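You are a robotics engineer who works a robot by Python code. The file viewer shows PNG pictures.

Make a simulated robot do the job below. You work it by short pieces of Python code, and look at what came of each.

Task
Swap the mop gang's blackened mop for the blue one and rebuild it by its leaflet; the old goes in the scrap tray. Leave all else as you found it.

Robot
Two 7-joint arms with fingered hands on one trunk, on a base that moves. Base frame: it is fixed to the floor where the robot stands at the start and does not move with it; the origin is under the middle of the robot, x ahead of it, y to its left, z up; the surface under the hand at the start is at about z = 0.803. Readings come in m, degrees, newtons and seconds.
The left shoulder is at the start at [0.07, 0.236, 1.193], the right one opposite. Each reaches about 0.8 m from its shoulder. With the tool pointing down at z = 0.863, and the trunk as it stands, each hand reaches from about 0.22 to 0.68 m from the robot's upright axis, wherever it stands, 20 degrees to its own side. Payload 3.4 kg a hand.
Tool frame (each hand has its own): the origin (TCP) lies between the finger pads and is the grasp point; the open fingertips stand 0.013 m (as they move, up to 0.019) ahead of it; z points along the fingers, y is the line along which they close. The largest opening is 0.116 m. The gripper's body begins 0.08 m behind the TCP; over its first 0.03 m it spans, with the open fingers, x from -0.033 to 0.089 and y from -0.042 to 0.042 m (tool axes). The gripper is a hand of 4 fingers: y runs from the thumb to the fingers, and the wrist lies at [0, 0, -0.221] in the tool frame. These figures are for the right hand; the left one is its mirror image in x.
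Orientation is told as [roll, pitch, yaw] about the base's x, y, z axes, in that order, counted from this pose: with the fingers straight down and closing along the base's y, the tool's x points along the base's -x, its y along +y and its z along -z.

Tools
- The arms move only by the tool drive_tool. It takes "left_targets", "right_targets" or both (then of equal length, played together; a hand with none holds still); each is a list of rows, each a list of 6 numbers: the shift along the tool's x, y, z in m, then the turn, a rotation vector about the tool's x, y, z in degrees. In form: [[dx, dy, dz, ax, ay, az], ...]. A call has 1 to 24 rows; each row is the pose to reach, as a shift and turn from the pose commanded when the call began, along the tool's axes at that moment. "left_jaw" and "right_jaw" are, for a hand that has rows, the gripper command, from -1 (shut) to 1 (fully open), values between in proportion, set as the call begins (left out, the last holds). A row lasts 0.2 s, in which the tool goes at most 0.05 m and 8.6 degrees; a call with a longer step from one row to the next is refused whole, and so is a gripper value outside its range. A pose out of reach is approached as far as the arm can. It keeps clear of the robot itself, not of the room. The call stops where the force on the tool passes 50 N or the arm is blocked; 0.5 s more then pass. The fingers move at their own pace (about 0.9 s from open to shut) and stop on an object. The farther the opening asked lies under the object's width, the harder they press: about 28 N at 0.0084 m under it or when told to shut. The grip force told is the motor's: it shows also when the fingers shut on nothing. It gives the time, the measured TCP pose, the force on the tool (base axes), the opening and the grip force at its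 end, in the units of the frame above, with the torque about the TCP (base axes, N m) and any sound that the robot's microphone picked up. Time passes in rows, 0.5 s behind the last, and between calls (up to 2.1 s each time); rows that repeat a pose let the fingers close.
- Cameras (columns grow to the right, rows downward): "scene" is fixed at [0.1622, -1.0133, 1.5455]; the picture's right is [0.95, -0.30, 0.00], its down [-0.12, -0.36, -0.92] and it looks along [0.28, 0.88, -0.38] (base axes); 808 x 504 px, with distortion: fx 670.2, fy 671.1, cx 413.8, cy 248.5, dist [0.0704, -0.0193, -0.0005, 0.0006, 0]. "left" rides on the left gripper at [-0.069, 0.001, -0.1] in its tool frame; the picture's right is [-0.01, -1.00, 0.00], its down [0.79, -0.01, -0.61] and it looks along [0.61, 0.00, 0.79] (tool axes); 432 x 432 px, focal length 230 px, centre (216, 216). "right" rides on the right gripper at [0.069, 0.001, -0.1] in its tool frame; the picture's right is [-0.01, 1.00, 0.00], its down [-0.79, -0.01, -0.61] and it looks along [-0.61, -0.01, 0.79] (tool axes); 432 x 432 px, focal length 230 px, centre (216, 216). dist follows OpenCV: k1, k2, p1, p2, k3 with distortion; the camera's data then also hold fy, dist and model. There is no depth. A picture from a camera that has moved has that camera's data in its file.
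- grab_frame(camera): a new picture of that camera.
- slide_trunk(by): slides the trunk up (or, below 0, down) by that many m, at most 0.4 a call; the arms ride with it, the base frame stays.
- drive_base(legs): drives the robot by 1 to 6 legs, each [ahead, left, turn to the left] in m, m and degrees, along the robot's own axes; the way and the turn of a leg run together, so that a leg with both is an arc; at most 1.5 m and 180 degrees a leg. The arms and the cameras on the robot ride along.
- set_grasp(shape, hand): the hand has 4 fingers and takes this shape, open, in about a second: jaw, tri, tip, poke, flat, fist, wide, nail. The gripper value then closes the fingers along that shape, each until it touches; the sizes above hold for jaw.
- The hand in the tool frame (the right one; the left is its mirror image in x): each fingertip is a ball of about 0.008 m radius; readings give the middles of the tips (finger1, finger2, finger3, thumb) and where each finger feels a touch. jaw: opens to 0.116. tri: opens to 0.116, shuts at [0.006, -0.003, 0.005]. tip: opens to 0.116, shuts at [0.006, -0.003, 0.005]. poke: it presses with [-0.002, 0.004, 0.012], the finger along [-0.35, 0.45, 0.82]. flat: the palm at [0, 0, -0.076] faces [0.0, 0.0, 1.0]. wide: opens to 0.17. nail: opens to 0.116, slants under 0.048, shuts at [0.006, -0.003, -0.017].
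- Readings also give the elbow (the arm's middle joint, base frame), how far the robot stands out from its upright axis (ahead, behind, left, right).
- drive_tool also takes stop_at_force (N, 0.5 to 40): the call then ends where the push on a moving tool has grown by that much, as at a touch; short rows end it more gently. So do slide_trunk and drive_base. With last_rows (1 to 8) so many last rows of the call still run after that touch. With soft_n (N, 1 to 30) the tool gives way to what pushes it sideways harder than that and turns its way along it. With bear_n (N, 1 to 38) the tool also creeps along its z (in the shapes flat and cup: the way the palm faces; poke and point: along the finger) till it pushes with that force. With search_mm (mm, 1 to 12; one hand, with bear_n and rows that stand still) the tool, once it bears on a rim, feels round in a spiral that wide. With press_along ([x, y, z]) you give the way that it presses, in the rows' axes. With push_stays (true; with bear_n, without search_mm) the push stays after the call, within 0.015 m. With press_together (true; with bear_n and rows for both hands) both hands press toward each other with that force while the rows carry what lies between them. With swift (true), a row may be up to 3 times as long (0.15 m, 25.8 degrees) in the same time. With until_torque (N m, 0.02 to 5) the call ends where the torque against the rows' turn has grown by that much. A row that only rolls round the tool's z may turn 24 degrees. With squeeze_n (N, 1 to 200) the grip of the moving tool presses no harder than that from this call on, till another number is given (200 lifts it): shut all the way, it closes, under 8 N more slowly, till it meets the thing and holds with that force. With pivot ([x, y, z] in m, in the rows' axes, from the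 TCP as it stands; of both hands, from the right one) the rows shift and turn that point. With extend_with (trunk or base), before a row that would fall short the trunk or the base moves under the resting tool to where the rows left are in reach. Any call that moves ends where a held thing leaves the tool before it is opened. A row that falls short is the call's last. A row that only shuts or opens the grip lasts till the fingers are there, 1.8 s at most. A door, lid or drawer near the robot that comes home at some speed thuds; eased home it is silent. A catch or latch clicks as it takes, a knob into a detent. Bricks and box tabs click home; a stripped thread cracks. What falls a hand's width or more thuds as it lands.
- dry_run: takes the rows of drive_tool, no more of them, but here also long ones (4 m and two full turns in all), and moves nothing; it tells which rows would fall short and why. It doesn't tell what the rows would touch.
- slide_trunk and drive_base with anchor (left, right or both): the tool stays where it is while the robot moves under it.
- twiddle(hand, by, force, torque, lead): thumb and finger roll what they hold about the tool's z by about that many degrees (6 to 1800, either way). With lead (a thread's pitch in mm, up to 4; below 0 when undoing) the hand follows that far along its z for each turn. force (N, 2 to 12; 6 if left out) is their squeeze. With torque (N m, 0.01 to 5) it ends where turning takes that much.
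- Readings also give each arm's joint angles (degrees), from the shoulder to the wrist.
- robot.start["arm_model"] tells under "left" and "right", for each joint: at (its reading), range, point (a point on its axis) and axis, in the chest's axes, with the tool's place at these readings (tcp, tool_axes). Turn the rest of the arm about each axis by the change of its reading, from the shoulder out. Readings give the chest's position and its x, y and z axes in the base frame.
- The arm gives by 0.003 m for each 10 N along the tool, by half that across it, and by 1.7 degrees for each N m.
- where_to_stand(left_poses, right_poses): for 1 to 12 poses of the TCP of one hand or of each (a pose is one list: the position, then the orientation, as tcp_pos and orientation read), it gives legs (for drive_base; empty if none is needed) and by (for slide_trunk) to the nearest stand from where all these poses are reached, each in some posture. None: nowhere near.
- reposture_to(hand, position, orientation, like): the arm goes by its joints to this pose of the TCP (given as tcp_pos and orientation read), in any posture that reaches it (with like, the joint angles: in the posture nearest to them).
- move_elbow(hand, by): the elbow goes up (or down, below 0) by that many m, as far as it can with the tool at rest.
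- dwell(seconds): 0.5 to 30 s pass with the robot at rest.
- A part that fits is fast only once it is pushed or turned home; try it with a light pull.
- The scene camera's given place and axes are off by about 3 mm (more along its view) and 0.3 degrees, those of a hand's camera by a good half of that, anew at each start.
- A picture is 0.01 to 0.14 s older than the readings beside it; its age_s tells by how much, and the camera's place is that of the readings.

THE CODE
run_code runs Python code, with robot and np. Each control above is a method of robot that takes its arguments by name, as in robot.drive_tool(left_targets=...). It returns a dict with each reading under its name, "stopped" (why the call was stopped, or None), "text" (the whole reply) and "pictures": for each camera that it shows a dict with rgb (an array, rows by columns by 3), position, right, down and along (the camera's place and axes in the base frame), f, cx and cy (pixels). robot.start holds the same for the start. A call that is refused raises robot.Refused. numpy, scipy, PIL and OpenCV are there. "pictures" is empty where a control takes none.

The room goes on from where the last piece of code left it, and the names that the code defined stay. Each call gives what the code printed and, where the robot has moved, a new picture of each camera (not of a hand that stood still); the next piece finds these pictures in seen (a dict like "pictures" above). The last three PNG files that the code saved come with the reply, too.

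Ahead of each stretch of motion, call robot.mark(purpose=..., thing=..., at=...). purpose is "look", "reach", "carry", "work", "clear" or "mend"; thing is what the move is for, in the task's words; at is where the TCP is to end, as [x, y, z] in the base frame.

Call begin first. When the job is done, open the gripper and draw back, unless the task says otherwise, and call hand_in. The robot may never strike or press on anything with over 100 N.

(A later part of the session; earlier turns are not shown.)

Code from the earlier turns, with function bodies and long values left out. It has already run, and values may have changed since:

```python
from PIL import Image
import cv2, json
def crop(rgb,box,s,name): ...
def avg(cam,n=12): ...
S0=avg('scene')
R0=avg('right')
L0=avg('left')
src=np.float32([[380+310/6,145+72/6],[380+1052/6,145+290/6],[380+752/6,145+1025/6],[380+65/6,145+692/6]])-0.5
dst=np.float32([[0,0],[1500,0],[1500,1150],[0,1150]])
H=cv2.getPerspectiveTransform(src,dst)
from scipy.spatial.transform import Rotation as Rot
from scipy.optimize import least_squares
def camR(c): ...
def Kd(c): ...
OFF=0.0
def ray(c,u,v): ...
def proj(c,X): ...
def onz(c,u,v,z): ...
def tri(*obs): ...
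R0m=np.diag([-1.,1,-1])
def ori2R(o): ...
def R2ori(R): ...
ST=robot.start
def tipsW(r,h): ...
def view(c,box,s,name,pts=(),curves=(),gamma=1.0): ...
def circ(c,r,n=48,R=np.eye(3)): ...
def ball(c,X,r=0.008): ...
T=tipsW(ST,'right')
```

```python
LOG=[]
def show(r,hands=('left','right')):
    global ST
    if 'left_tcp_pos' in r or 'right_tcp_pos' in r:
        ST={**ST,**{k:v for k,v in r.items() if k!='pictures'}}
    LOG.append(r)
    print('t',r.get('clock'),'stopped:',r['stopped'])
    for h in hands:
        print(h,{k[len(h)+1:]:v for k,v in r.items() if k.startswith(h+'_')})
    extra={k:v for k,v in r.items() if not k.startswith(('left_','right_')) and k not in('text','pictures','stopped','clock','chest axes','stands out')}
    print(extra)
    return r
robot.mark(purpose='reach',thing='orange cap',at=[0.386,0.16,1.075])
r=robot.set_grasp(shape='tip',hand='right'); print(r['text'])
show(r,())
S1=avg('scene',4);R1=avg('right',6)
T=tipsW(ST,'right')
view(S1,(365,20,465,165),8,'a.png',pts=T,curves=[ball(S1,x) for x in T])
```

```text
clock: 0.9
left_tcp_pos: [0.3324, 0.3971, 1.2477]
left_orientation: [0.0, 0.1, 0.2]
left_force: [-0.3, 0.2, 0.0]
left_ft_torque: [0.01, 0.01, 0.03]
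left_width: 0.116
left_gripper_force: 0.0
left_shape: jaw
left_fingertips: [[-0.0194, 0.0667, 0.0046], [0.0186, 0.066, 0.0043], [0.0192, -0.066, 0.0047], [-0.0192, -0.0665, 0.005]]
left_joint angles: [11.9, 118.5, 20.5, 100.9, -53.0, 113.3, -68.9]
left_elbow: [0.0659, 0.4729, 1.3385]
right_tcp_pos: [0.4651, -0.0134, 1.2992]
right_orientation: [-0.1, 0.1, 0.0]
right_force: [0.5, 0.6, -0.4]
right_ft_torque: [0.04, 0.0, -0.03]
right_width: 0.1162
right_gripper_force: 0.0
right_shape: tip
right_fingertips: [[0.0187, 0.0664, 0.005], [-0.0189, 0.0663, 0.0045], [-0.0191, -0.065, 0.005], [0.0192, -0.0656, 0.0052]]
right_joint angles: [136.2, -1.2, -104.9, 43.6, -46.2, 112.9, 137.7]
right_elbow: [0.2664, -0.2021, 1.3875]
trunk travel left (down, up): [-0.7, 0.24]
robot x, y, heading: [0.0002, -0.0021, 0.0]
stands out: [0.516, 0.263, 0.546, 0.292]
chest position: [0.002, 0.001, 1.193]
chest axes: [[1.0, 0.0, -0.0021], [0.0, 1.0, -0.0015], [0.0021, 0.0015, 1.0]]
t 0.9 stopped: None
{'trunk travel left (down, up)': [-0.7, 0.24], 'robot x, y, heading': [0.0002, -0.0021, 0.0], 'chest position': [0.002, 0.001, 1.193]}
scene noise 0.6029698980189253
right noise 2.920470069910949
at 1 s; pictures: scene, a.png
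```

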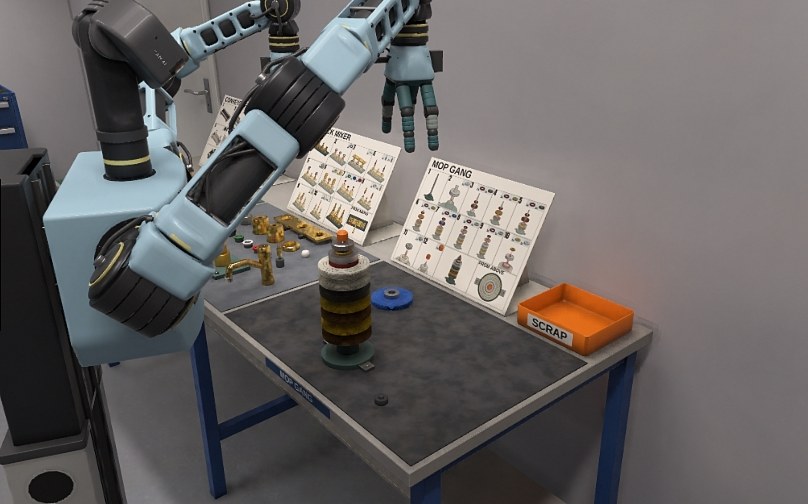

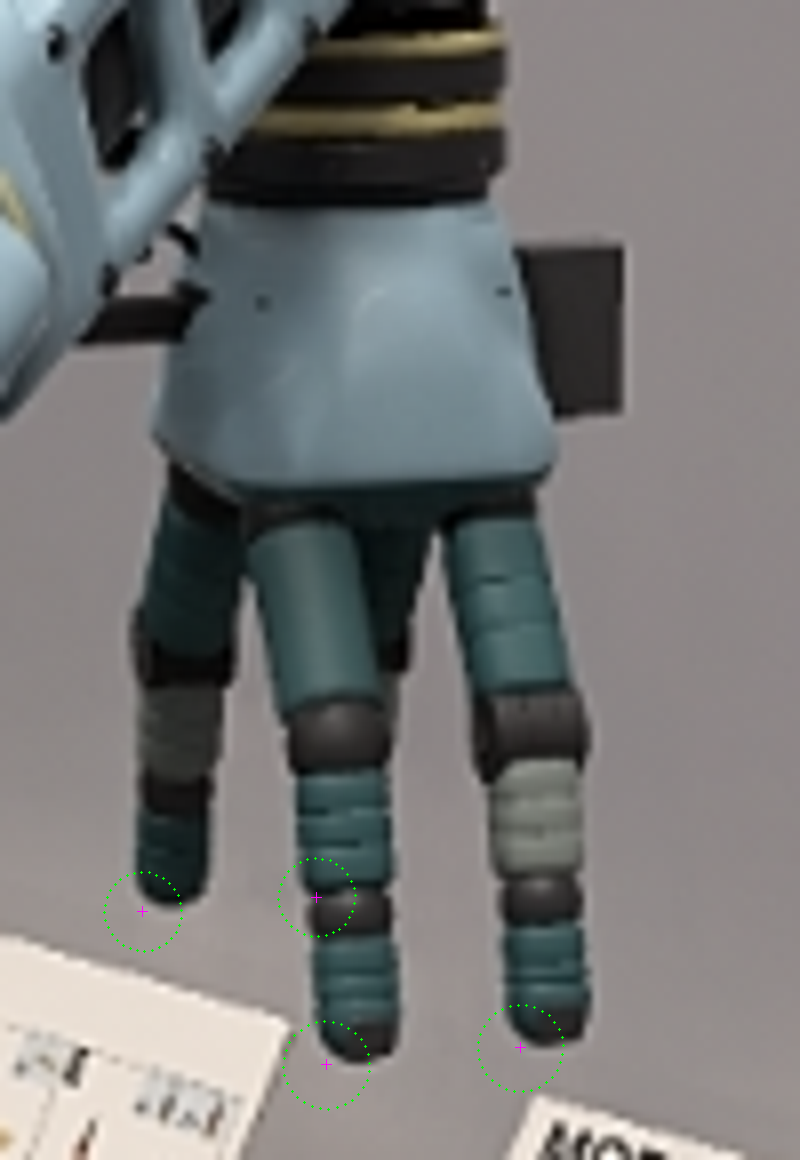

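```python
AM=robot.start['arm_model']
def fk(h,q,chest=None):
    m=AM[h]; Rr=np.eye(3); t=np.zeros(3); pts=[]
    for i in range(7):
        a=np.array(m['axis'][i]);p=np.array(m['point'][i])
        pts.append(Rr@p+t)
        Ri=Rot.from_rotvec(a/np.linalg.norm(a)*np.radians(q[i]-m['at'][i])).as_matrix()
        t=t+Rr@(p-Ri@p); Rr=Rr@Ri
    cp,CA=chest if chest is not None else (np.array(ST['chest position']),np.array(ST['chest axes']).T)
    return cp+CA@(Rr@np.array(m['tcp'])+t), CA@Rr@np.array(m['tool_axes']).T, np.array([cp+CA@p for p in pts])
def ik(h,p,R,q0,chest=None,w=0.002):
    rg=np.array(AM[h]['range']); q0=np.clip(np.array(q0,float),rg[:,0]+2.1,rg[:,1]-2.1)
    def f(q):
        P,Q,_=fk(h,q,chest); return np.r_[(P-p)*1000,Rot.from_matrix(Q@R.T).as_rotvec()*300,w*(q-q0)]
    s=least_squares(f,q0,bounds=(rg[:,0]+2,rg[:,1]-2)); return s.x,np.linalg.norm(s.fun[:6])
def pose(h): return np.array(ST[h+'_tcp_pos']),ori2R(ST[h+'_orientation'])
def Rz(a): return Rot.from_euler('z',a,degrees=True).as_matrix()
def Rdown(yaw): return Rz(yaw)@R0m
def Rtilt(az,th):  # left hand: fingers point to azimuth az, th from the vertical, camera on top
    return Rz(az)@Rot.from_euler('y',-th,degrees=True).as_matrix()@R0m
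def path(p0,R0_,wps,step=0.04,astep=7.5,blend=0.0,ease=True,n=None):
    # dense polyline through the waypoints, corners rounded, resampled to rows
    Ps=[p0]+[np.array(w[0],float) for w in wps]; Rs=[R0_]
    for w in wps: Rs.append(w[1] if w[1] is not None else Rs[-1])
    D=[];Q=[]
    for i in range(len(Ps)-1):
        rv=Rot.from_matrix(Rs[i+1]@Rs[i].T).as_rotvec()
        L=max(np.linalg.norm(Ps[i+1]-Ps[i])/step,np.degrees(np.linalg.norm(rv))/astep)
        k=max(1,int(np.ceil(L*40)))
        for s in np.arange(k)/k:
            D.append(Ps[i]+s*(Ps[i+1]-Ps[i])); Q.append(Rot.from_matrix(Rot.from_rotvec(rv*s).as_matrix()@Rs[i]).as_quat())
    D.append(Ps[-1]);Q.append(Rot.from_matrix(Rs[-1]).as_quat());D=np.array(D);Q=np.array(Q)
    for i in range(1,len(Q)):
        if Q[i]@Q[i-1]<0:Q[i]*=-1
    b=int(blend*40)
    if b>0:
        D2=D.copy();Q2=Q.copy()
        for i in range(len(D)):
            k=min(b,i,len(D)-1-i); D2[i]=D[i-k:i+k+1].mean(0);Q2[i]=Q[i-k:i+k+1].mean(0)
        D,Q=D2,Q2
    L=(len(D)-1)/40
    if n is None: n=max(1,int(np.ceil(L+(1 if ease and L>1.2 else 0))))
    v=np.ones(n)
    if ease and n>=3: v[0]=0.55;v[-1]=0.45
    s=np.cumsum(v)/v.sum()
    idx=np.round(s*(len(D)-1)).astype(int)
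    return [(D[i],Rot.from_quat(Q[i]).as_matrix()) for i in idx]
def rows_from(p0,R0_,poses):
    return [list(map(float,np.r_[R0_.T@(p-p0),np.degrees(Rot.from_matrix(R0_.T@R).as_rotvec())])) for p,R in poses]
def jawv(w): return float(np.clip(2*w/0.116-1,-1,1))
def mk(h,wps,hold=0,**k):
    p0,Q0=pose(h); ps=path(p0,Q0,wps,**k); ps+= [ps[-1]]*hold
    return rows_from(p0,Q0,ps)
def go(h,wps,w=None,hold=0,pk={},quiet=False,**kw):
    rows=mk(h,wps,hold,**pk); a={h+'_targets':rows}
    if w is not None: a[h+'_jaw']=jawv(w)
    r=robot.drive_tool(**a,**kw); print(len(rows),'rows'); return show(r,(h,))
def dry(h,wps,**pk):
    r=robot.dry_run(**{h+'_targets':mk(h,wps,**pk)}); print(r['text'])
qR=ST['right_joint angles'];qL=ST['left_joint angles']
for yaw in (0,25,50,-30):
  for p in ([0.386,0.16,1.15],[0.386,0.16,1.03],[0.414,-0.011,0.82],[0.52,-0.05,0.81]):
    print('R',yaw,p,*ik('right',np.array(p),Rdown(yaw),qR))
for az in (-30,-50,-70,-90):
  for p in ([0.386,0.16,1.12],[0.386,0.16,0.96],[0.54,0.36,0.812],[0.33,0.35,0.812],[0.55,0.2,0.812]):
    q,e=ik('left',np.array(p),Rtilt(az,57),qL); print('L',az,p,q.round(0),round(e,1),fk('left',q)[2][3])
```

```text
R 0 [0.386, 0.16, 1.15] [ 129.5981  -19.6665 -104.2518   55.1953  -43.9578   90.9259  160.3279] 5.667272495244309e-05
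R 0 [0.386, 0.16, 1.03] [ 120.1434  -18.7383 -111.2929   67.8563  -50.5205   75.4756  165.7793] 9.791879782763125e-05
R 0 [0.414, -0.011, 0.82] [  83.0189   15.6937 -109.0506   93.0631  -98.3317   69.6179  170.    ] 0.0007096598483998811
R 0 [0.52, -0.05, 0.81] [  92.5247    6.2253 -127.8106   66.656   -70.4463   57.2159  143.7685] 0.00012287221619062774
R 25 [0.386, 0.16, 1.15] [ 127.3538  -19.1864 -101.0915   55.205   -47.9312   92.3365  136.7008] 3.1961380327386454e-05
R 25 [0.386, 0.16, 1.03] [ 117.3316  -17.7758 -108.236    67.864   -55.01     77.5238  142.3862] 7.443548030054349e-05
R 25 [0.414, -0.011, 0.82] [  98.3918    7.6396 -126.9708   93.0775  -81.9572   54.1004  145.0528] 0.00015815467997581115
R 25 [0.52, -0.05, 0.81] [  91.4699    7.0154 -125.8274   66.6665  -72.6298   58.3419  119.2201] 9.843281166786096e-05
R 50 [0.386, 0.16, 1.15] [125.3805 -18.8605 -98.3275  55.2176 -51.3727  93.6411 112.8183] 2.6250135845617135e-05
R 50 [0.386, 0.16, 1.03] [ 115.0081  -17.0939 -105.7162   67.8742  -58.608    79.282   118.5664] 5.689789917623047e-05
R 50 [0.414, -0.011, 0.82] [  97.5303    8.2745 -125.941    93.0852  -83.0627   55.0578  120.2121] 0.00013337555659849494
R 50 [0.52, -0.05, 0.81] [  90.6135    7.618  -124.2429   66.677   -74.3355   59.2439   94.5385] 8.850375209404694e-05
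R -30 [0.386, 0.16, 1.15] [ 152.0511  -21.     -131.0932   67.6876   -5.9154   76.1278  170.    ] 34.00980795646416
R -30 [0.386, 0.16, 1.03] [ 142.3467  -21.     -133.4466   78.9817  -10.7758   58.5403  170.    ] 47.28954946366914
R -30 [0.414, -0.011, 0.82] [ 109.576    -5.2271 -145.       84.0582  -41.772    42.4767  170.    ] 44.12460444549445
R -30 [0.52, -0.05, 0.81] [  98.0526    1.0038 -138.9724   66.6505  -56.9579   51.0419  170.    ] 0.0002250731352212309
L -30 [0.386, 0.16, 1.12] [  11.  145.   -1.  142.  -12.    8. -119.] 66.2 [0.0561 0.3927 1.4182]
L -30 [0.386, 0.16, 0.96] [ -19.  -21.   14.  142. -147.   84. -141.] 47.1 [0.0121 0.144  0.9401]
L -30 [0.54, 0.36, 0.812] [  -4.   49.   -6.   87.  -86.   34. -146.] 0.0 [0.0844 0.4392 1.0091]
L -30 [0.33, 0.35, 0.812] [ -22.  103.  -52.  118. -100.  -38. -105.] 0.0 [0.1002 0.507  1.2226]
L -30 [0.55, 0.2, 0.812] [   3.   39.  -23.  100. -133.   30. -102.] 0.0 [0.1066 0.399  0.9753]
L -50 [0.386, 0.16, 1.12] [-64.  84.  78. 142. -73.  45. -97.] 24.3 [0.0696 0.5102 1.1867]
L -50 [0.386, 0.16, 0.96] [ -64.   82.   36.  142. -111.   19.  -94.] 6.0 [0.0619 0.5086 1.1637]
L -50 [0.54, 0.36, 0.812] [  10.   36.    5.   69.  -90.   68. -170.] 3.7 [0.1361 0.399  0.9824]
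L -50 [0.33, 0.35, 0.812] [ -36.  105.  -36.  106. -134.  -41.  -79.] 0.0 [0.1201 0.5039 1.2235]
L -50 [0.55, 0.2, 0.812] [  11.   40.  -22.   87.  -93.   42. -148.] 0.0 [0.1365 0.4026 0.9853]
L -70 [0.386, 0.16, 1.12] [   4.   67.   15.  135.  -69.   68. -117.] 0.0 [0.1039 0.4902 1.0958]
L -70 [0.386, 0.16, 0.96] [ -19.   61.    6.  131.  -81.   54. -139.] 0.0 [0.0528 0.4752 1.0597]
L -70 [0.54, 0.36, 0.812] [  19.   40.   -3.   67.  -90.   80. -170.] 59.4 [0.1639 0.4105 1.0033]
L -70 [0.33, 0.35, 0.812] [ -25.   30.   31.  104.  -90.   91. -170.] 50.7 [-0.0045  0.3849  0.9745]
L -70 [0.55, 0.2, 0.812] [  22.   31.  -16.   70.  -90.   69. -170.] 5.1 [0.1831 0.3698 0.9818]
L -90 [0.386, 0.16, 1.12] [  26.   58.   -4.  120.  -62.   86. -133.] 0.0 [0.1612 0.4648 1.0725]
L -90 [0.386, 0.16, 0.96] [   3.   55.   -8.  116.  -72.   75. -155.] 0.0 [0.1061 0.4582 1.0362]
L -90 [0.54, 0.36, 0.812] [  26.   42.  -10.   68.  -90.   91. -170.] 117.9 [0.1852 0.4135 1.0185]
L -90 [0.33, 0.35, 0.812] [ -13.   35.   24.  100.  -90.  106. -170.] 89.7 [0.0444 0.4013 0.9753]
L -90 [0.55, 0.2, 0.812] [  31.   32.  -24.   68.  -90.   81. -170.] 60.6 [0.2138 0.3713 1.0026]
at 1 s; pictures: none, as the robot has not moved
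```

```python
r=go('right',[([0.386,0.16,1.145],Rdown(30))],w=0.05)
S2=avg('scene',4);R2=avg('right',8)
T=tipsW(ST,'right')
view(S2,(290,140,400,300),7,'a.png',pts=T)
view(R2,(66,0,366,300),4,'b.png',pts=T)
```

```text
8 rows
t 3.1 stopped: None
right {'tcp_pos': [0.3877, 0.1599, 1.1428], 'orientation': [-0.2, 0.0, 30.0], 'force': [0.4, 0.5, -0.3], 'ft_torque': [0.02, -0.02, 0.0], 'width': 0.0502, 'gripper_force': 0.1, 'shape': 'tip', 'fingertips': [[0.0188, 0.0326, 0.0035], [-0.0194, 0.033, 0.0039], [-0.0191, -0.0326, 0.0048], [0.0186, -0.0328, 0.0051]], 'joint angles': [126.6, -17.9, -100.4, 57.9, -49.4, 91.5, 133.0], 'elbow': [0.2744, -0.1255, 1.3377]}
{"right joints allow a turn about the tool's z of": [0.0, -310.0], 'trunk travel left (down, up)': [-0.7, 0.24], 'robot x, y, heading': [0.0002, -0.0021, 0.0], 'chest position': [0.0019, 0.0015, 1.193]}
scene noise 0.6018862825538764
right noise 3.8974150926025346
at 3 s; pictures: scene, right, a.png, b.png
```

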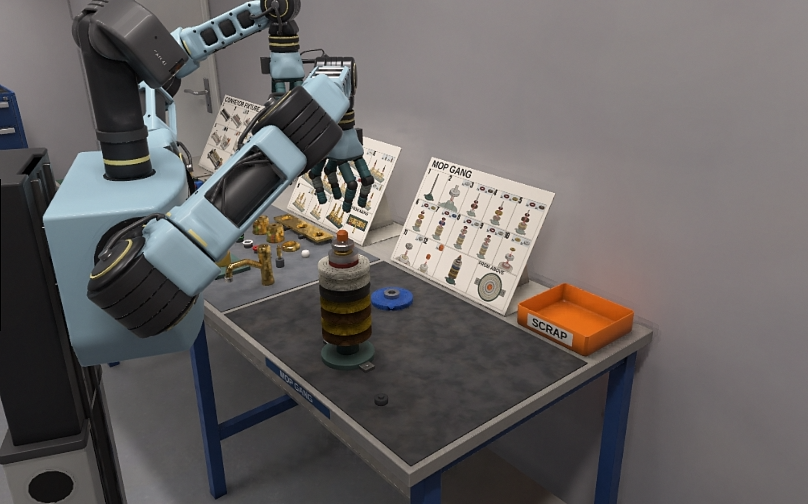

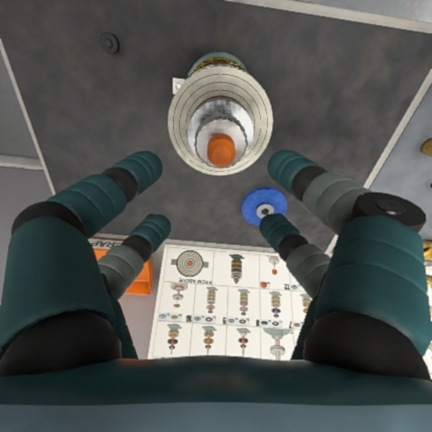

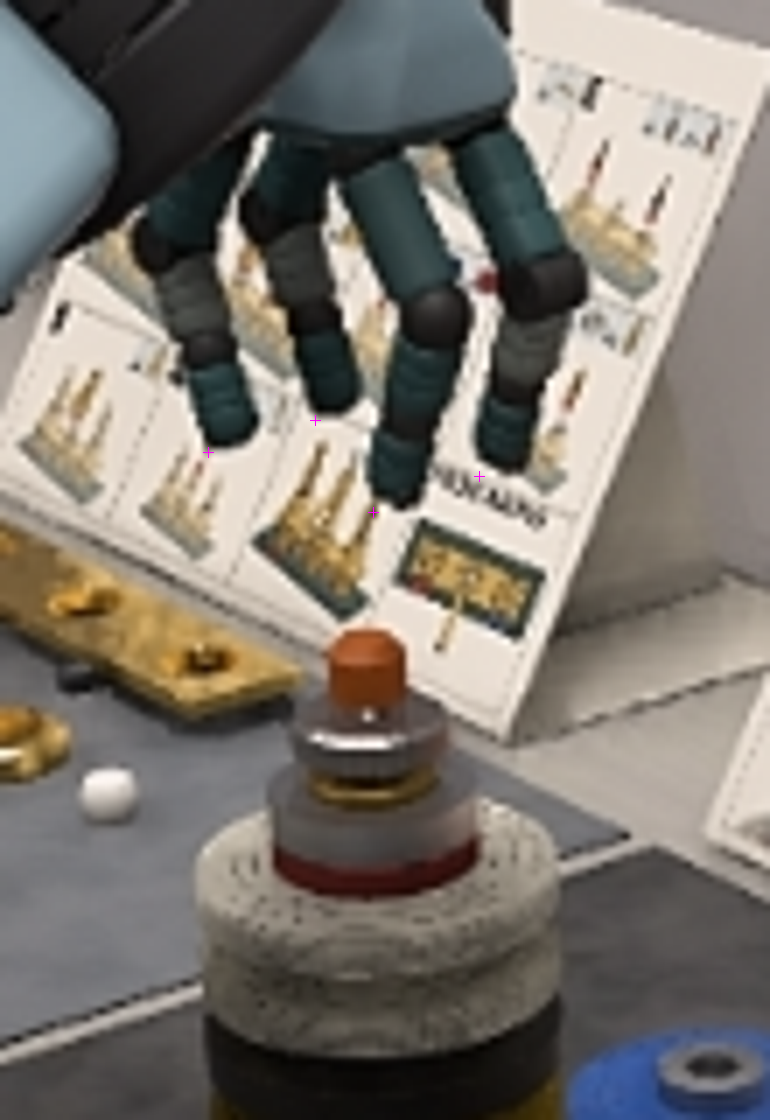

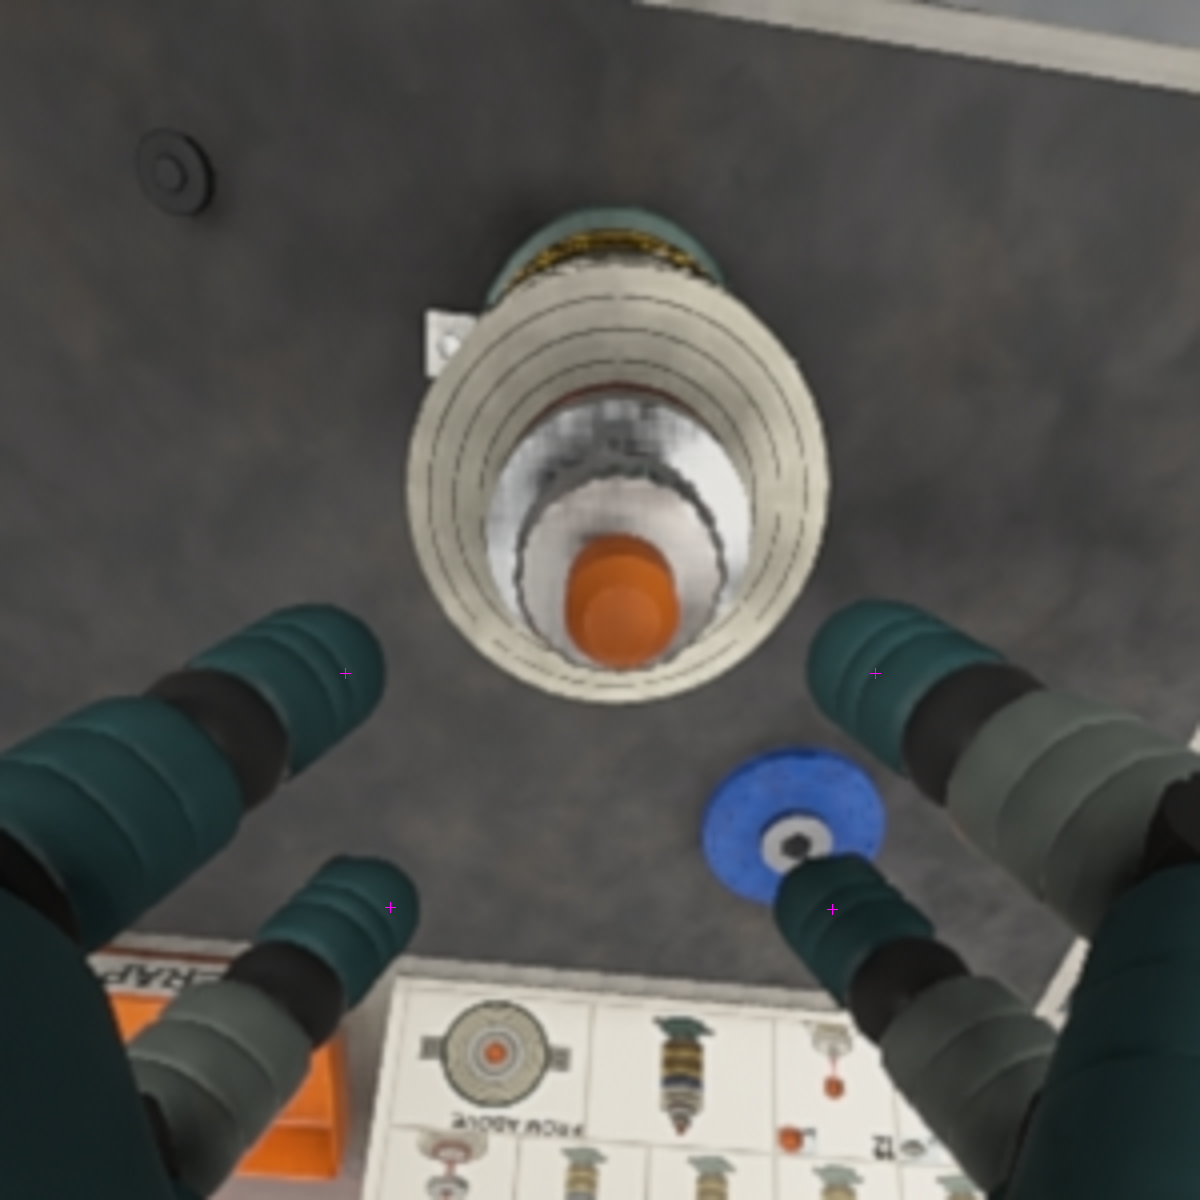

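```python
im=view(R2,(145,238,330,362),8,None); Image.fromarray(im[::-1,::-1]).save('a.png')
view(R2,(160,45,280,185),9,'b.png')
view(R2,(235,180,295,235),16,'c.png')
print({k:v for k,v in R2.items() if k!='rgb'})
p,Q=pose('right'); print(Q.T@(R2['position']-p),Q.T@camR(R2).T)
```

```text
{'position': array([0.3283, 0.1248, 1.2431]), 'right': array([-0.4936,  0.8697, -0.0007]), 'down': array([0.6908, 0.3926, 0.6072]), 'along': array([ 0.5283,  0.2991, -0.7946]), 'f': 230.2, 'cx': 216.0, 'cy': 216.0, 'age_s': 0.031}
[ 0.069  -0.001  -0.1003] [[-0.0074 -0.7946 -0.6071]
 [ 1.     -0.0075 -0.0023]
 [-0.0027 -0.6071  0.7946]]
at 3 s; pictures: a.png, b.png, c.png
```

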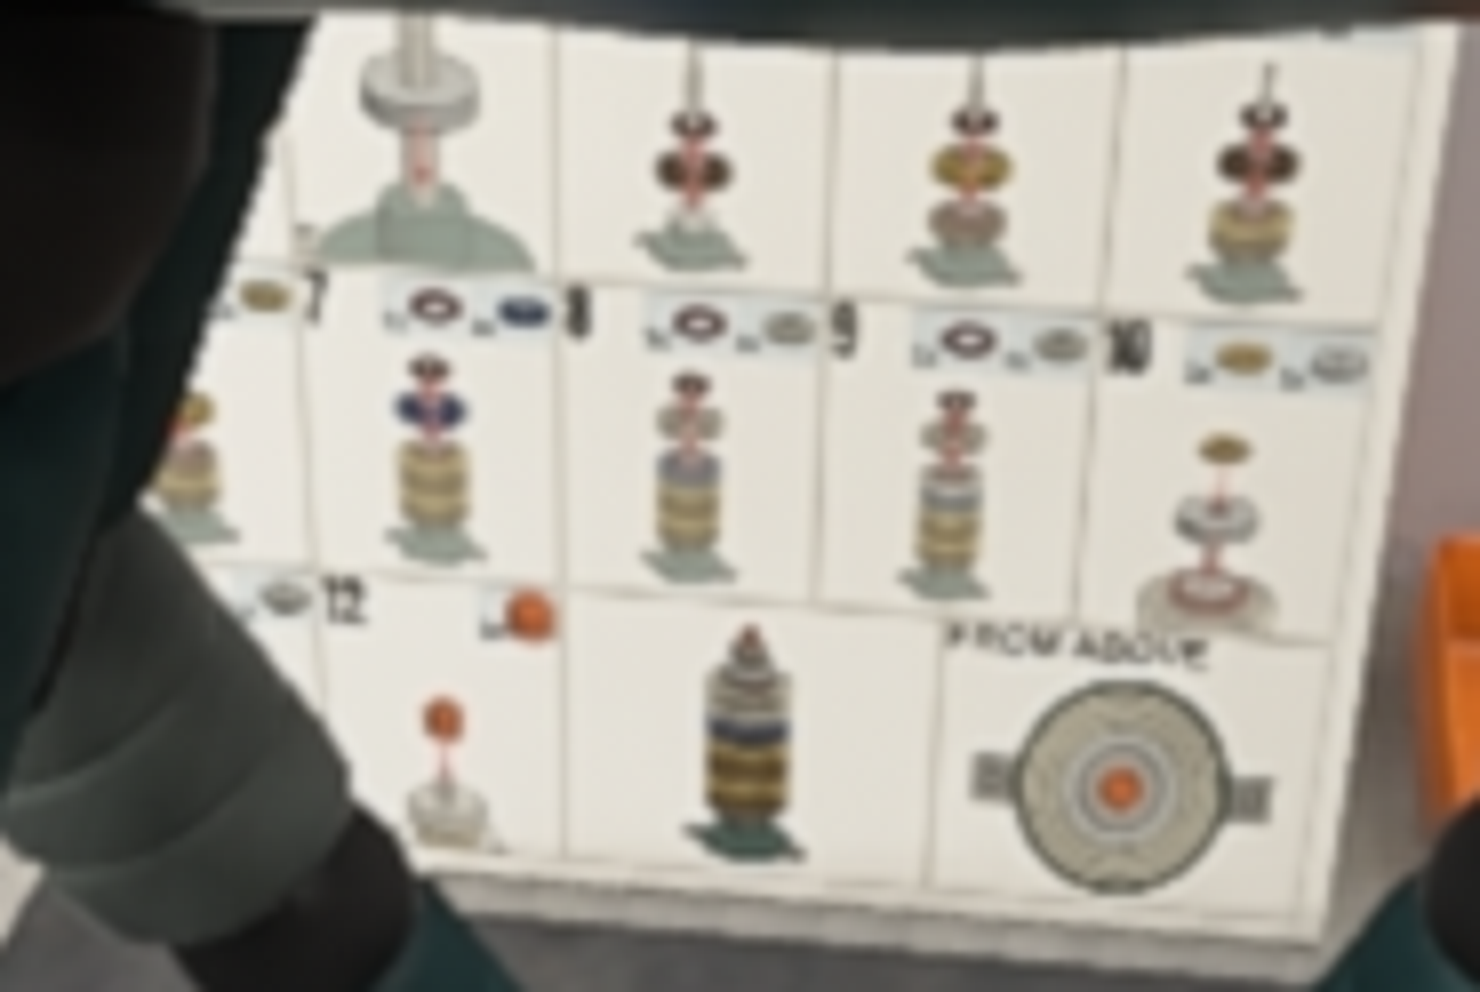

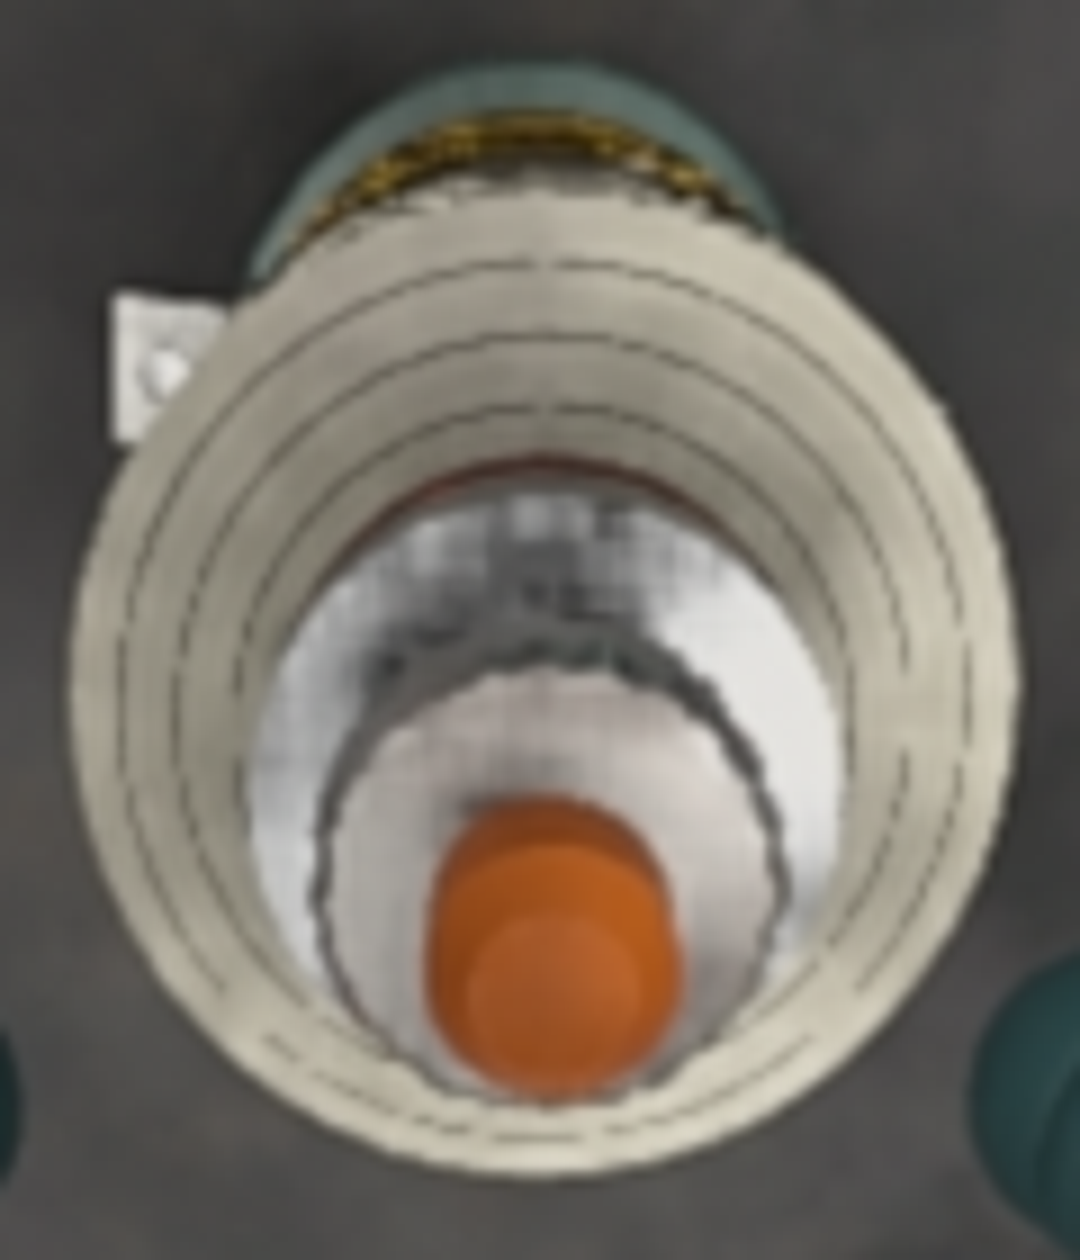

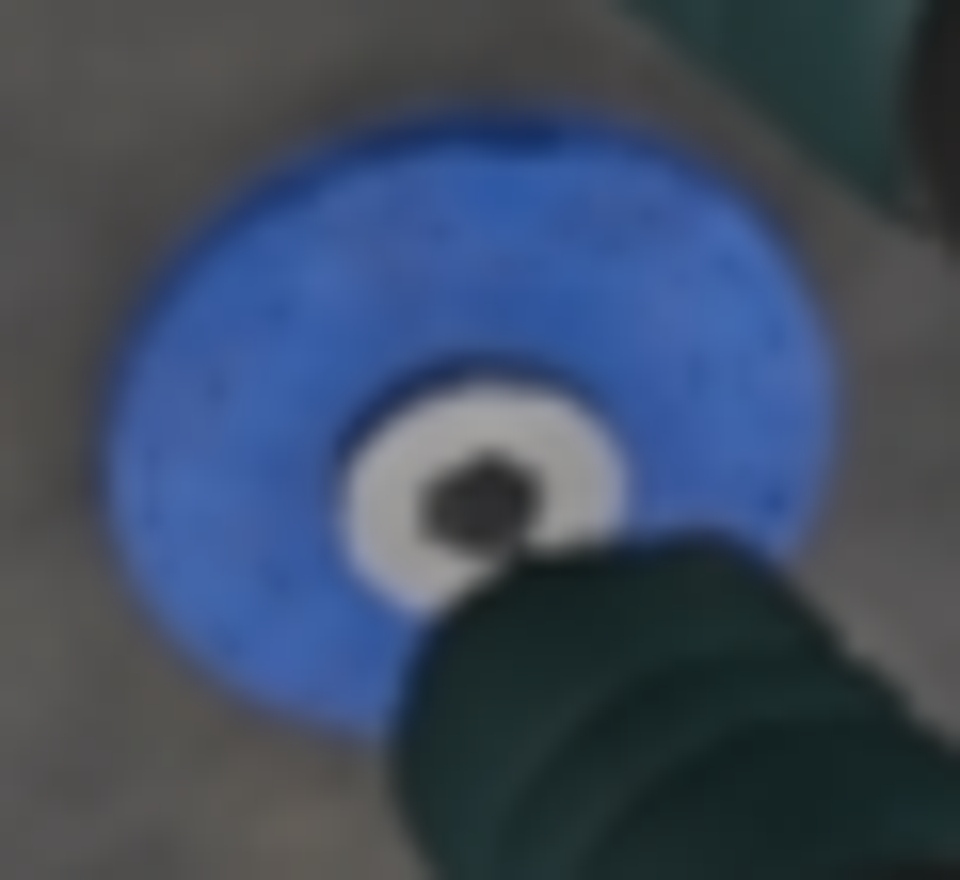

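```python
CAMS={'S0':('scene',S0),'R0':('right',R0),'R2':('right',R2),'L0':('left',L0)}
OBS={'cap':[('S0',310+455/14,222+137/14),('R0',200+906/5,108/5),('R2',160+555/9,45+995/9)],
'blue':[('S0',360+445/14,275+243/14),('R0',345+510/14,80+484/14),('R2',235+482/16,180+505/16)],
'tab':[('S0',290+463/6,215+903/6),('R0',200+363/5,243/5),('R2',160+168/9,45+370/9)],
'peg':[('S0',290+547/6,215+1090/6),('R0',200+88/5,243/5),('R2',66+168/4,175/4)],
'dot':[('S0',380+657/6,145+853/6),('R0',200+622/5,990/5),('R2',330-1122/8,362-788/8)],
'c12':[('S0',380+290/6,145+670/6),('R0',200+1065/5,856/5),('R2',330-443/8,362-720/8)],
'i12':[('S0',380+368/6,145+615/6),('R0',200+1037/5,931/5),('R2',330-530/8,362-615/8)]}
CAL={'scene':np.zeros(6),'right':np.zeros(6),'left':np.zeros(6)}
def fix(c,kind,cal=None):
    x=(cal or CAL)[kind]; M=camR(c); d=dict(c)
    d['position']=np.array(c['position'])+M.T@x[:3]; M2=Rot.from_rotvec(x[3:]).as_matrix()@M
    d['right'],d['down'],d['along']=M2; return d
def BA():
    names=list(OBS); X0=[tri(*[(CAMS[c][1],u,v) for c,u,v in OBS[n]])[0] for n in names]
    sig={'scene':np.r_[.003,.003,.005,[np.radians(.3)]*3],'right':np.r_[.0017,.0017,.002,[np.radians(.17)]*3]};sig['left']=sig['right']
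    def f(x):
        cal={k:x[6*i:6*i+6] for i,k in enumerate(('scene','right','left'))}; res=[cal[k]/sig[k] for k in cal]
        fc={k:fix(c,kind,cal) for k,(kind,c) in CAMS.items()}
        for i,n in enumerate(names):
            for c,u,v in OBS[n]: res.append((proj(fc[c],x[18+3*i:21+3*i])[0]-[u,v])/0.35)
        return np.concatenate(res)
    s=least_squares(f,np.r_[np.zeros(18),np.ravel(X0)],x_scale=0.001)
    for i,k in enumerate(('scene','right','left')): CAL[k]=s.x[6*i:6*i+6]; print(k,CAL[k][:3]*1000,np.degrees(CAL[k][3:]))
    sd=np.sqrt(np.diag(np.linalg.inv(s.jac.T@s.jac)))
    PT={n:s.x[18+3*i:21+3*i] for i,n in enumerate(names)}
    for i,n in enumerate(names): print(n,PT[n],(sd[18+3*i:21+3*i]*1000).round(1))
    print('res',(s.fun[18:]*0.35).round(1)); return PT
for n in OBS: print(n,tri(*[(CAMS[c][1],u,v) for c,u,v in OBS[n][1:]]))
PT=BA()
```

```text
cap (array([0.384 , 0.1609, 1.0833]), [array([0.29, 0.31]), array([-0.2, -0.6])])
blue (array([0.5389, 0.3704, 0.8294]), [array([-0.32, -0.13]), array([0.19, 0.27])])
tab (array([0.4114, 0.1017, 0.8164]), [array([-0.29, -0.65]), array([0.11, 0.91])])
peg (array([ 0.4108, -0.0107,  0.822 ]), [array([-0.15, -0.34]), array([0.1 , 0.54])])
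dot (array([0.7562, 0.2905, 0.8497]), [array([-0.15, -0.08]), array([0.1 , 0.15])])
c12 (array([0.6744, 0.4986, 0.8508]), [array([-0.09, -0.02]), array([0.05, 0.05])])
i12 (array([0.7004, 0.4757, 0.8833]), [array([0.02, 0.  ]), array([-0.01, -0.01])])
scene [-2.3365 -1.7937 -2.3869] [0.3086 0.224  0.1709]
right [-0.4991 -1.2245 -0.1795] [0.0487 0.0352 0.0812]
left [ 0. -0.  0.] [0. 0. 0.]
cap [0.3834 0.1598 1.0831] [1.4 1.6 2.2]
blue [0.5365 0.3665 0.833 ] [2.2 3.  3.4]
tab [0.4108 0.1001 0.8172] [1.4 1.4 2.8]
peg [ 0.4105 -0.0124  0.8201] [1.4 1.2 2.7]
dot [0.7531 0.2881 0.8522] [2.9 2.7 3.1]
c12 [0.6697 0.4921 0.8559] [3.1 4.2 3.6]
i12 [0.697  0.4713 0.8864] [3.1 3.9 3.4]
res [-0.4 -0.2  0.4  0.7 -0.1 -0.5  0.2  0.  -0.1 -0.3  0.1  0.2 -0.1  0.1
 -0.3 -0.6 -0.1  0.6  0.2 -0.1 -0.4 -0.2  0.2  0.1  0.   0.  -0.  -0.1
 -0.   0.1  0.1  0.1  0.1 -0.2 -0.2  0.2 -0.1  0.2  0.2  0.  -0.2  0.1]
at 3 s; pictures: none, as the robot has not moved
```

```python
AX=np.array([0.3835,0.160])
Sf=fix(S0,'scene')
def front(c,u,v,rad,ax=None):
    # height of the near edge of a circle of radius rad seen at row v
    ax=AX if ax is None else ax
    d=np.array(c['position'][:2])-ax; d/=np.linalg.norm(d); P=ax+d*rad
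    zs=np.linspace(0.78,1.2,841); pv=proj(c,np.c_[np.tile(P,(841,1)),zs])[:,1]
    return float(zs[np.argmin(abs(pv-v))])
def rad(c,u1,u2,v,ax=None):
    ax=AX if ax is None else ax
    o=[]
    for u in (u1,u2):
        r=ray(c,u,v); d=ax-c['position'][:2]; o.append((r[0]*d[1]-r[1]*d[0])/np.linalg.norm(r[:2]))
    return np.array(o)
f=lambda u1,u2,v:rad(Sf,310+u1/14,310+u2/14,222+v/14)
print('cap',f(377,533,200),'nut',f(303,620,320),'washer',f(335,598,410),'flange',f(258,675,470),'spacer',f(265,682,550),'mop',f(108,838,590))
g=lambda v,r:front(Sf,0,222+v/14,r)
print('cap shoulder',g(190,.0105),'cap bottom',g(272,.0105),'nut top',g(335,.02),'nut rim bottom',g(405,.021),'washer',g(445,.0175),g(468,.0175),'flange',g(497,.028),g(595,.028),'spacer bot',g(645,.028),'mopA',g(735,.05),g(815,.05),'mopB bot',g(968,.05))
g=lambda v,r:front(Sf,0,215+v/6,r)
print([g(v,.05) for v in (457,522,592,658,722,785)],'base',g(903,.053),g(925,.053))
# vertical profile of the stack's front
prof=S0['rgb'][262:350,341:351].mean(1)
for i,pv in enumerate(prof): print(262+i,round(front(Sf,0,262.5+i,.05),4),pv.round(0))
bl=PT['blue'][:2]
print('blue r',rad(Sf,360+153/14,360+743/14,275+310/14,bl),'hub',rad(Sf,360+338/14,360+553/14,275+245/14,bl))
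print([front(Sf,0,275+v/14,r,bl) for v,r in ((297,.018),(340,.018),(440,.05),(497,.05))])
```

```text
cap [-0.0102  0.0109] nut [-0.021   0.0221] washer [-0.0173  0.0186] flange [-0.0281  0.0289] spacer [-0.0277  0.0295] mop [-0.0494  0.0509]
cap shoulder 1.079 cap bottom 1.067 nut top 1.0619999999999998 nut rim bottom 1.052 washer 1.0445 1.041 flange 1.0415 1.027 spacer bot 1.0195 mopA 1.0165 1.0045 mopB bot 0.9815
[0.9815, 0.9585, 0.9335, 0.9095, 0.886, 0.8625] base 0.8195 0.811
262 1.041 [73. 64. 61.]
263 1.039 [65. 45. 42.]
264 1.037 [64. 31. 28.]
265 1.035 [56. 18. 14.]
266 1.033 [52. 17. 13.]
267 1.0305 [49. 22. 16.]
268 1.0285 [126. 109.  99.]
269 1.0265 [174. 163. 150.]
270 1.0245 [169. 159. 144.]
271 1.0225 [174. 164. 149.]
272 1.0205 [178. 168. 154.]
273 1.0185 [162. 153. 140.]
274 1.0165 [113. 106.  95.]
275 1.0145 [77. 72. 62.]
276 1.0125 [64. 59. 52.]
277 1.01 [66. 61. 54.]
278 1.008 [67. 62. 55.]
279 1.006 [64. 59. 51.]
280 1.004 [57. 52. 43.]
281 1.002 [58. 54. 45.]
282 1.0 [60. 56. 47.]
283 0.9975 [58. 54. 45.]
284 0.9955 [65. 60. 51.]
285 0.9935 [73. 68. 59.]
286 0.9915 [81. 76. 67.]
287 0.9895 [74. 70. 61.]
288 0.9875 [69. 64. 57.]
289 0.985 [68. 64. 58.]
290 0.983 [67. 64. 59.]
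291 0.981 [15. 12. 10.]
292 0.979 [7. 6. 4.]
293 0.977 [11. 10.  8.]
294 0.9745 [11.  9.  8.]
295 0.9725 [12. 10.  8.]
296 0.9705 [15. 13. 12.]
297 0.9685 [12. 11. 10.]
298 0.966 [12. 11. 10.]
299 0.964 [13. 12. 11.]
300 0.962 [13. 11.  9.]
301 0.96 [15. 12.  7.]
302 0.9575 [21. 16.  5.]
303 0.9555 [30. 22.  6.]
304 0.9535 [32. 23.  3.]
305 0.951 [38. 28.  5.]
306 0.949 [41. 30.  4.]
307 0.947 [47. 35.  4.]
308 0.945 [56. 43.  8.]
309 0.9425 [58. 44.  6.]
310 0.9405 [59. 44.  6.]
311 0.9385 [58. 44.  6.]
312 0.936 [59. 46. 13.]
313 0.934 [43. 32. 10.]
314 0.932 [12.  4.  0.]
315 0.9295 [14.  6.  1.]
316 0.9275 [18. 10.  4.]
317 0.9255 [22. 12.  5.]
318 0.923 [26. 15.  6.]
319 0.921 [28. 16.  6.]
320 0.919 [32. 19.  8.]
321 0.9165 [32. 19.  8.]
322 0.9145 [29. 16.  6.]
323 0.912 [27. 15.  3.]
324 0.91 [29. 18.  3.]
325 0.908 [32. 21.  3.]
326 0.9055 [32. 21.  1.]
327 0.9035 [36. 25.  2.]
328 0.9015 [41. 29.  2.]
329 0.899 [48. 34.  3.]
330 0.897 [58. 43.  7.]
331 0.8945 [59. 44.  6.]
332 0.8925 [59. 44.  4.]
333 0.89 [60. 45.  6.]
334 0.888 [66. 52. 17.]
335 0.886 [40. 28.  6.]
336 0.8835 [13.  4.  0.]
337 0.8815 [15.  7.  1.]
338 0.879 [16.  8.  3.]
339 0.877 [18.  9.  3.]
340 0.8745 [20. 10.  4.]
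341 0.8725 [26. 15.  6.]
342 0.87 [31. 18.  8.]
343 0.868 [38. 24. 12.]
344 0.8655 [40. 26. 15.]
345 0.8635 [40. 31. 22.]
346 0.861 [14. 12.  7.]
347 0.859 [10. 13. 11.]
348 0.8565 [ 9. 13. 12.]
349 0.8545 [ 9. 13. 12.]
blue r [-0.0502  0.0503] hub [-0.0186  0.018 ]
[0.8320000000000001, 0.8240000000000001, 0.8215, 0.811]
at 3 s; pictures: none, as the robot has not moved
```

```python
PIN=np.array([0.0188,0,0.0045])
Q=Rdown(30)
r=go('right',[(np.r_[AX,1.088]-Q@PIN,Q)],w=0.038)
S3=avg('scene',4);R3=avg('right',8)
T=tipsW(ST,'right');print(T)
def stackcurves(ax,layers): return [circ([*ax,z],r_) for z,r_ in layers]
LAY=[(1.083,.0075),(1.079,.0105),(1.063,.0215),(1.0415,.0285),(1.0165,.05)]
view(fix(S3,'scene'),(300,180,390,290),9,'a.png',pts=T)
view(fix(R3,'right'),(126,50,306,250),6,'b.png',pts=T,curves=stackcurves(AX,LAY))
```

```text
3 rows
t 5.0 stopped: None
right {'tcp_pos': [0.3971, 0.1692, 1.0947], 'orientation': [0.3, -0.1, 30.1], 'force': [-0.4, -0.6, -0.4], 'ft_torque': [0.03, 0.02, -0.04], 'width': 0.0377, 'gripper_force': 0.1, 'shape': 'tip', 'fingertips': [[0.0187, 0.0272, 0.005], [-0.0195, 0.0276, 0.0055], [-0.0193, -0.0271, 0.0043], [0.0192, -0.0271, 0.005]], 'joint angles': [119.9, -18.7, -101.4, 59.4, -54.9, 87.2, 134.3], 'elbow': [0.2914, -0.1224, 1.3128]}
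{"right joints allow a turn about the tool's z of": [30.0, -310.0], 'trunk travel left (down, up)': [-0.7, 0.24], 'robot x, y, heading': [0.0002, -0.0021, 0.0], 'chest position': [0.0033, 0.0022, 1.1931]}
scene noise 0.602504301797487
right noise 3.679301775080232
[[0.3673 0.1834 1.0898]
 [0.4001 0.2029 1.0894]
 [0.4274 0.1555 1.0903]
 [0.3941 0.1362 1.0895]]
at 5 s; pictures: scene, right, a.png, b.png
```

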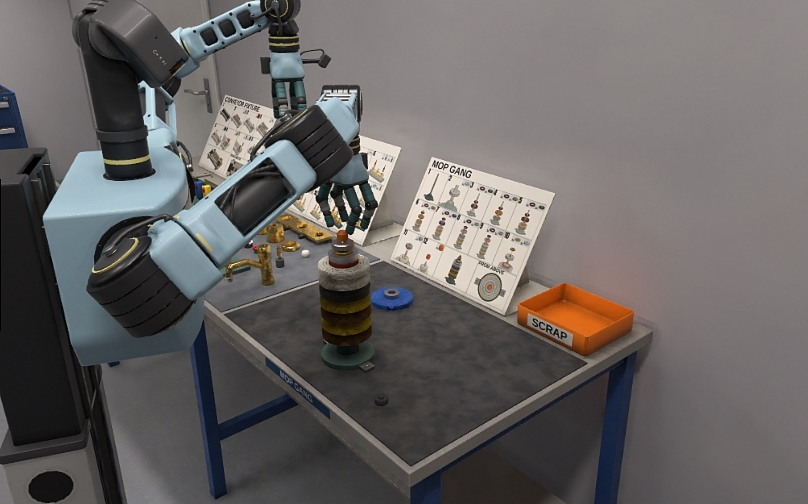

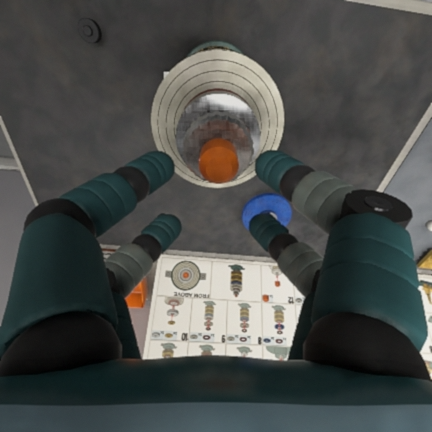

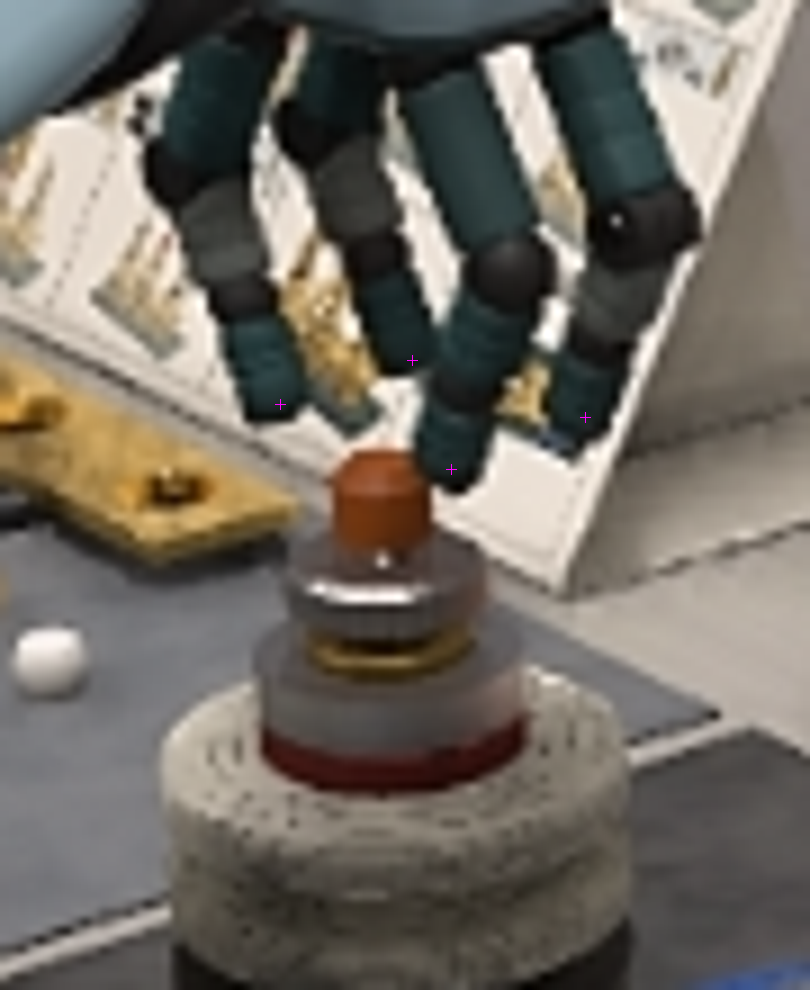

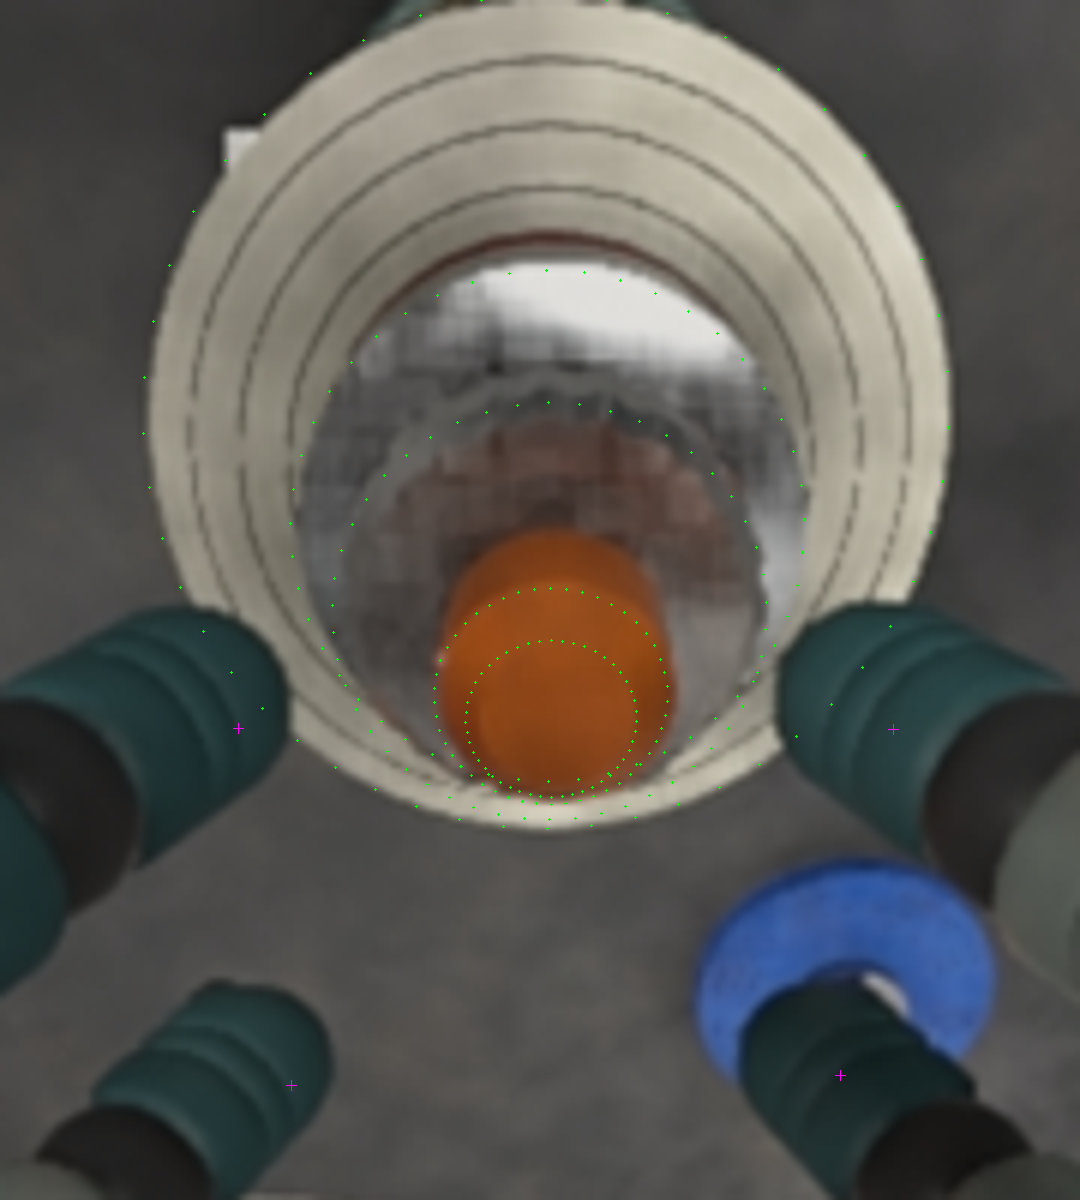

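```python
for c,r_ in ((R0,robot.start),(R1,LOG[0]),(R2,LOG[1]),(R3,LOG[2])):
    p=np.array(r_['right_tcp_pos']);Q=ori2R(r_['right_orientation'])
    print(Q.T@(c['position']-p),(Q.T@camR(c).T).T.ravel())
for r_ in LOG[1:3]:
    c=r_['pictures']['right'];p=np.array(r_['right_tcp_pos']);Q=ori2R(r_['right_orientation'])
    print('reply',Q.T@(c['position']-p),(Q.T@camR(c).T).T.ravel())
print(robot.grab_frame(camera='right')['text'])
T=tipsW(ST,'right')
view(R3,(110,130,330,270),6,'b.png',pts=T,curves=[ball(R3,x) for x in T],gamma=0.7)
T=tipsW(robot.start,'left')
view(L0,(30,130,400,270),4,'a.png',pts=T,curves=[ball(L0,x) for x in T],gamma=0.7)
```

```text
[ 0.0674 -0.0002 -0.1004] [-0.0089  1.      0.     -0.7937 -0.0071 -0.6083 -0.6083 -0.0054  0.7937]
[ 0.0673 -0.0003 -0.1004] [-0.0088  1.     -0.0007 -0.7943 -0.0074 -0.6074 -0.6074 -0.0048  0.7944]
[ 0.069  -0.001  -0.1003] [-0.0074  1.     -0.0027 -0.7946 -0.0075 -0.6071 -0.6071 -0.0023  0.7946]
[ 0.0698 -0.001  -0.1   ] [-0.0093  1.      0.0005 -0.7952 -0.0071 -0.6063 -0.6063 -0.0061  0.7952]
Traceback (most recent call last):
  File "code12", line 6, in <module>
    c=r_['pictures']['right'];p=np.array(r_['right_tcp_pos']);Q=ori2R(r_['right_orientation'])
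      ~~~~~~~~~~~~~~^^^^^^^^^
KeyError: 'right'
at 5 s; pictures: none, as the robot has not moved
```

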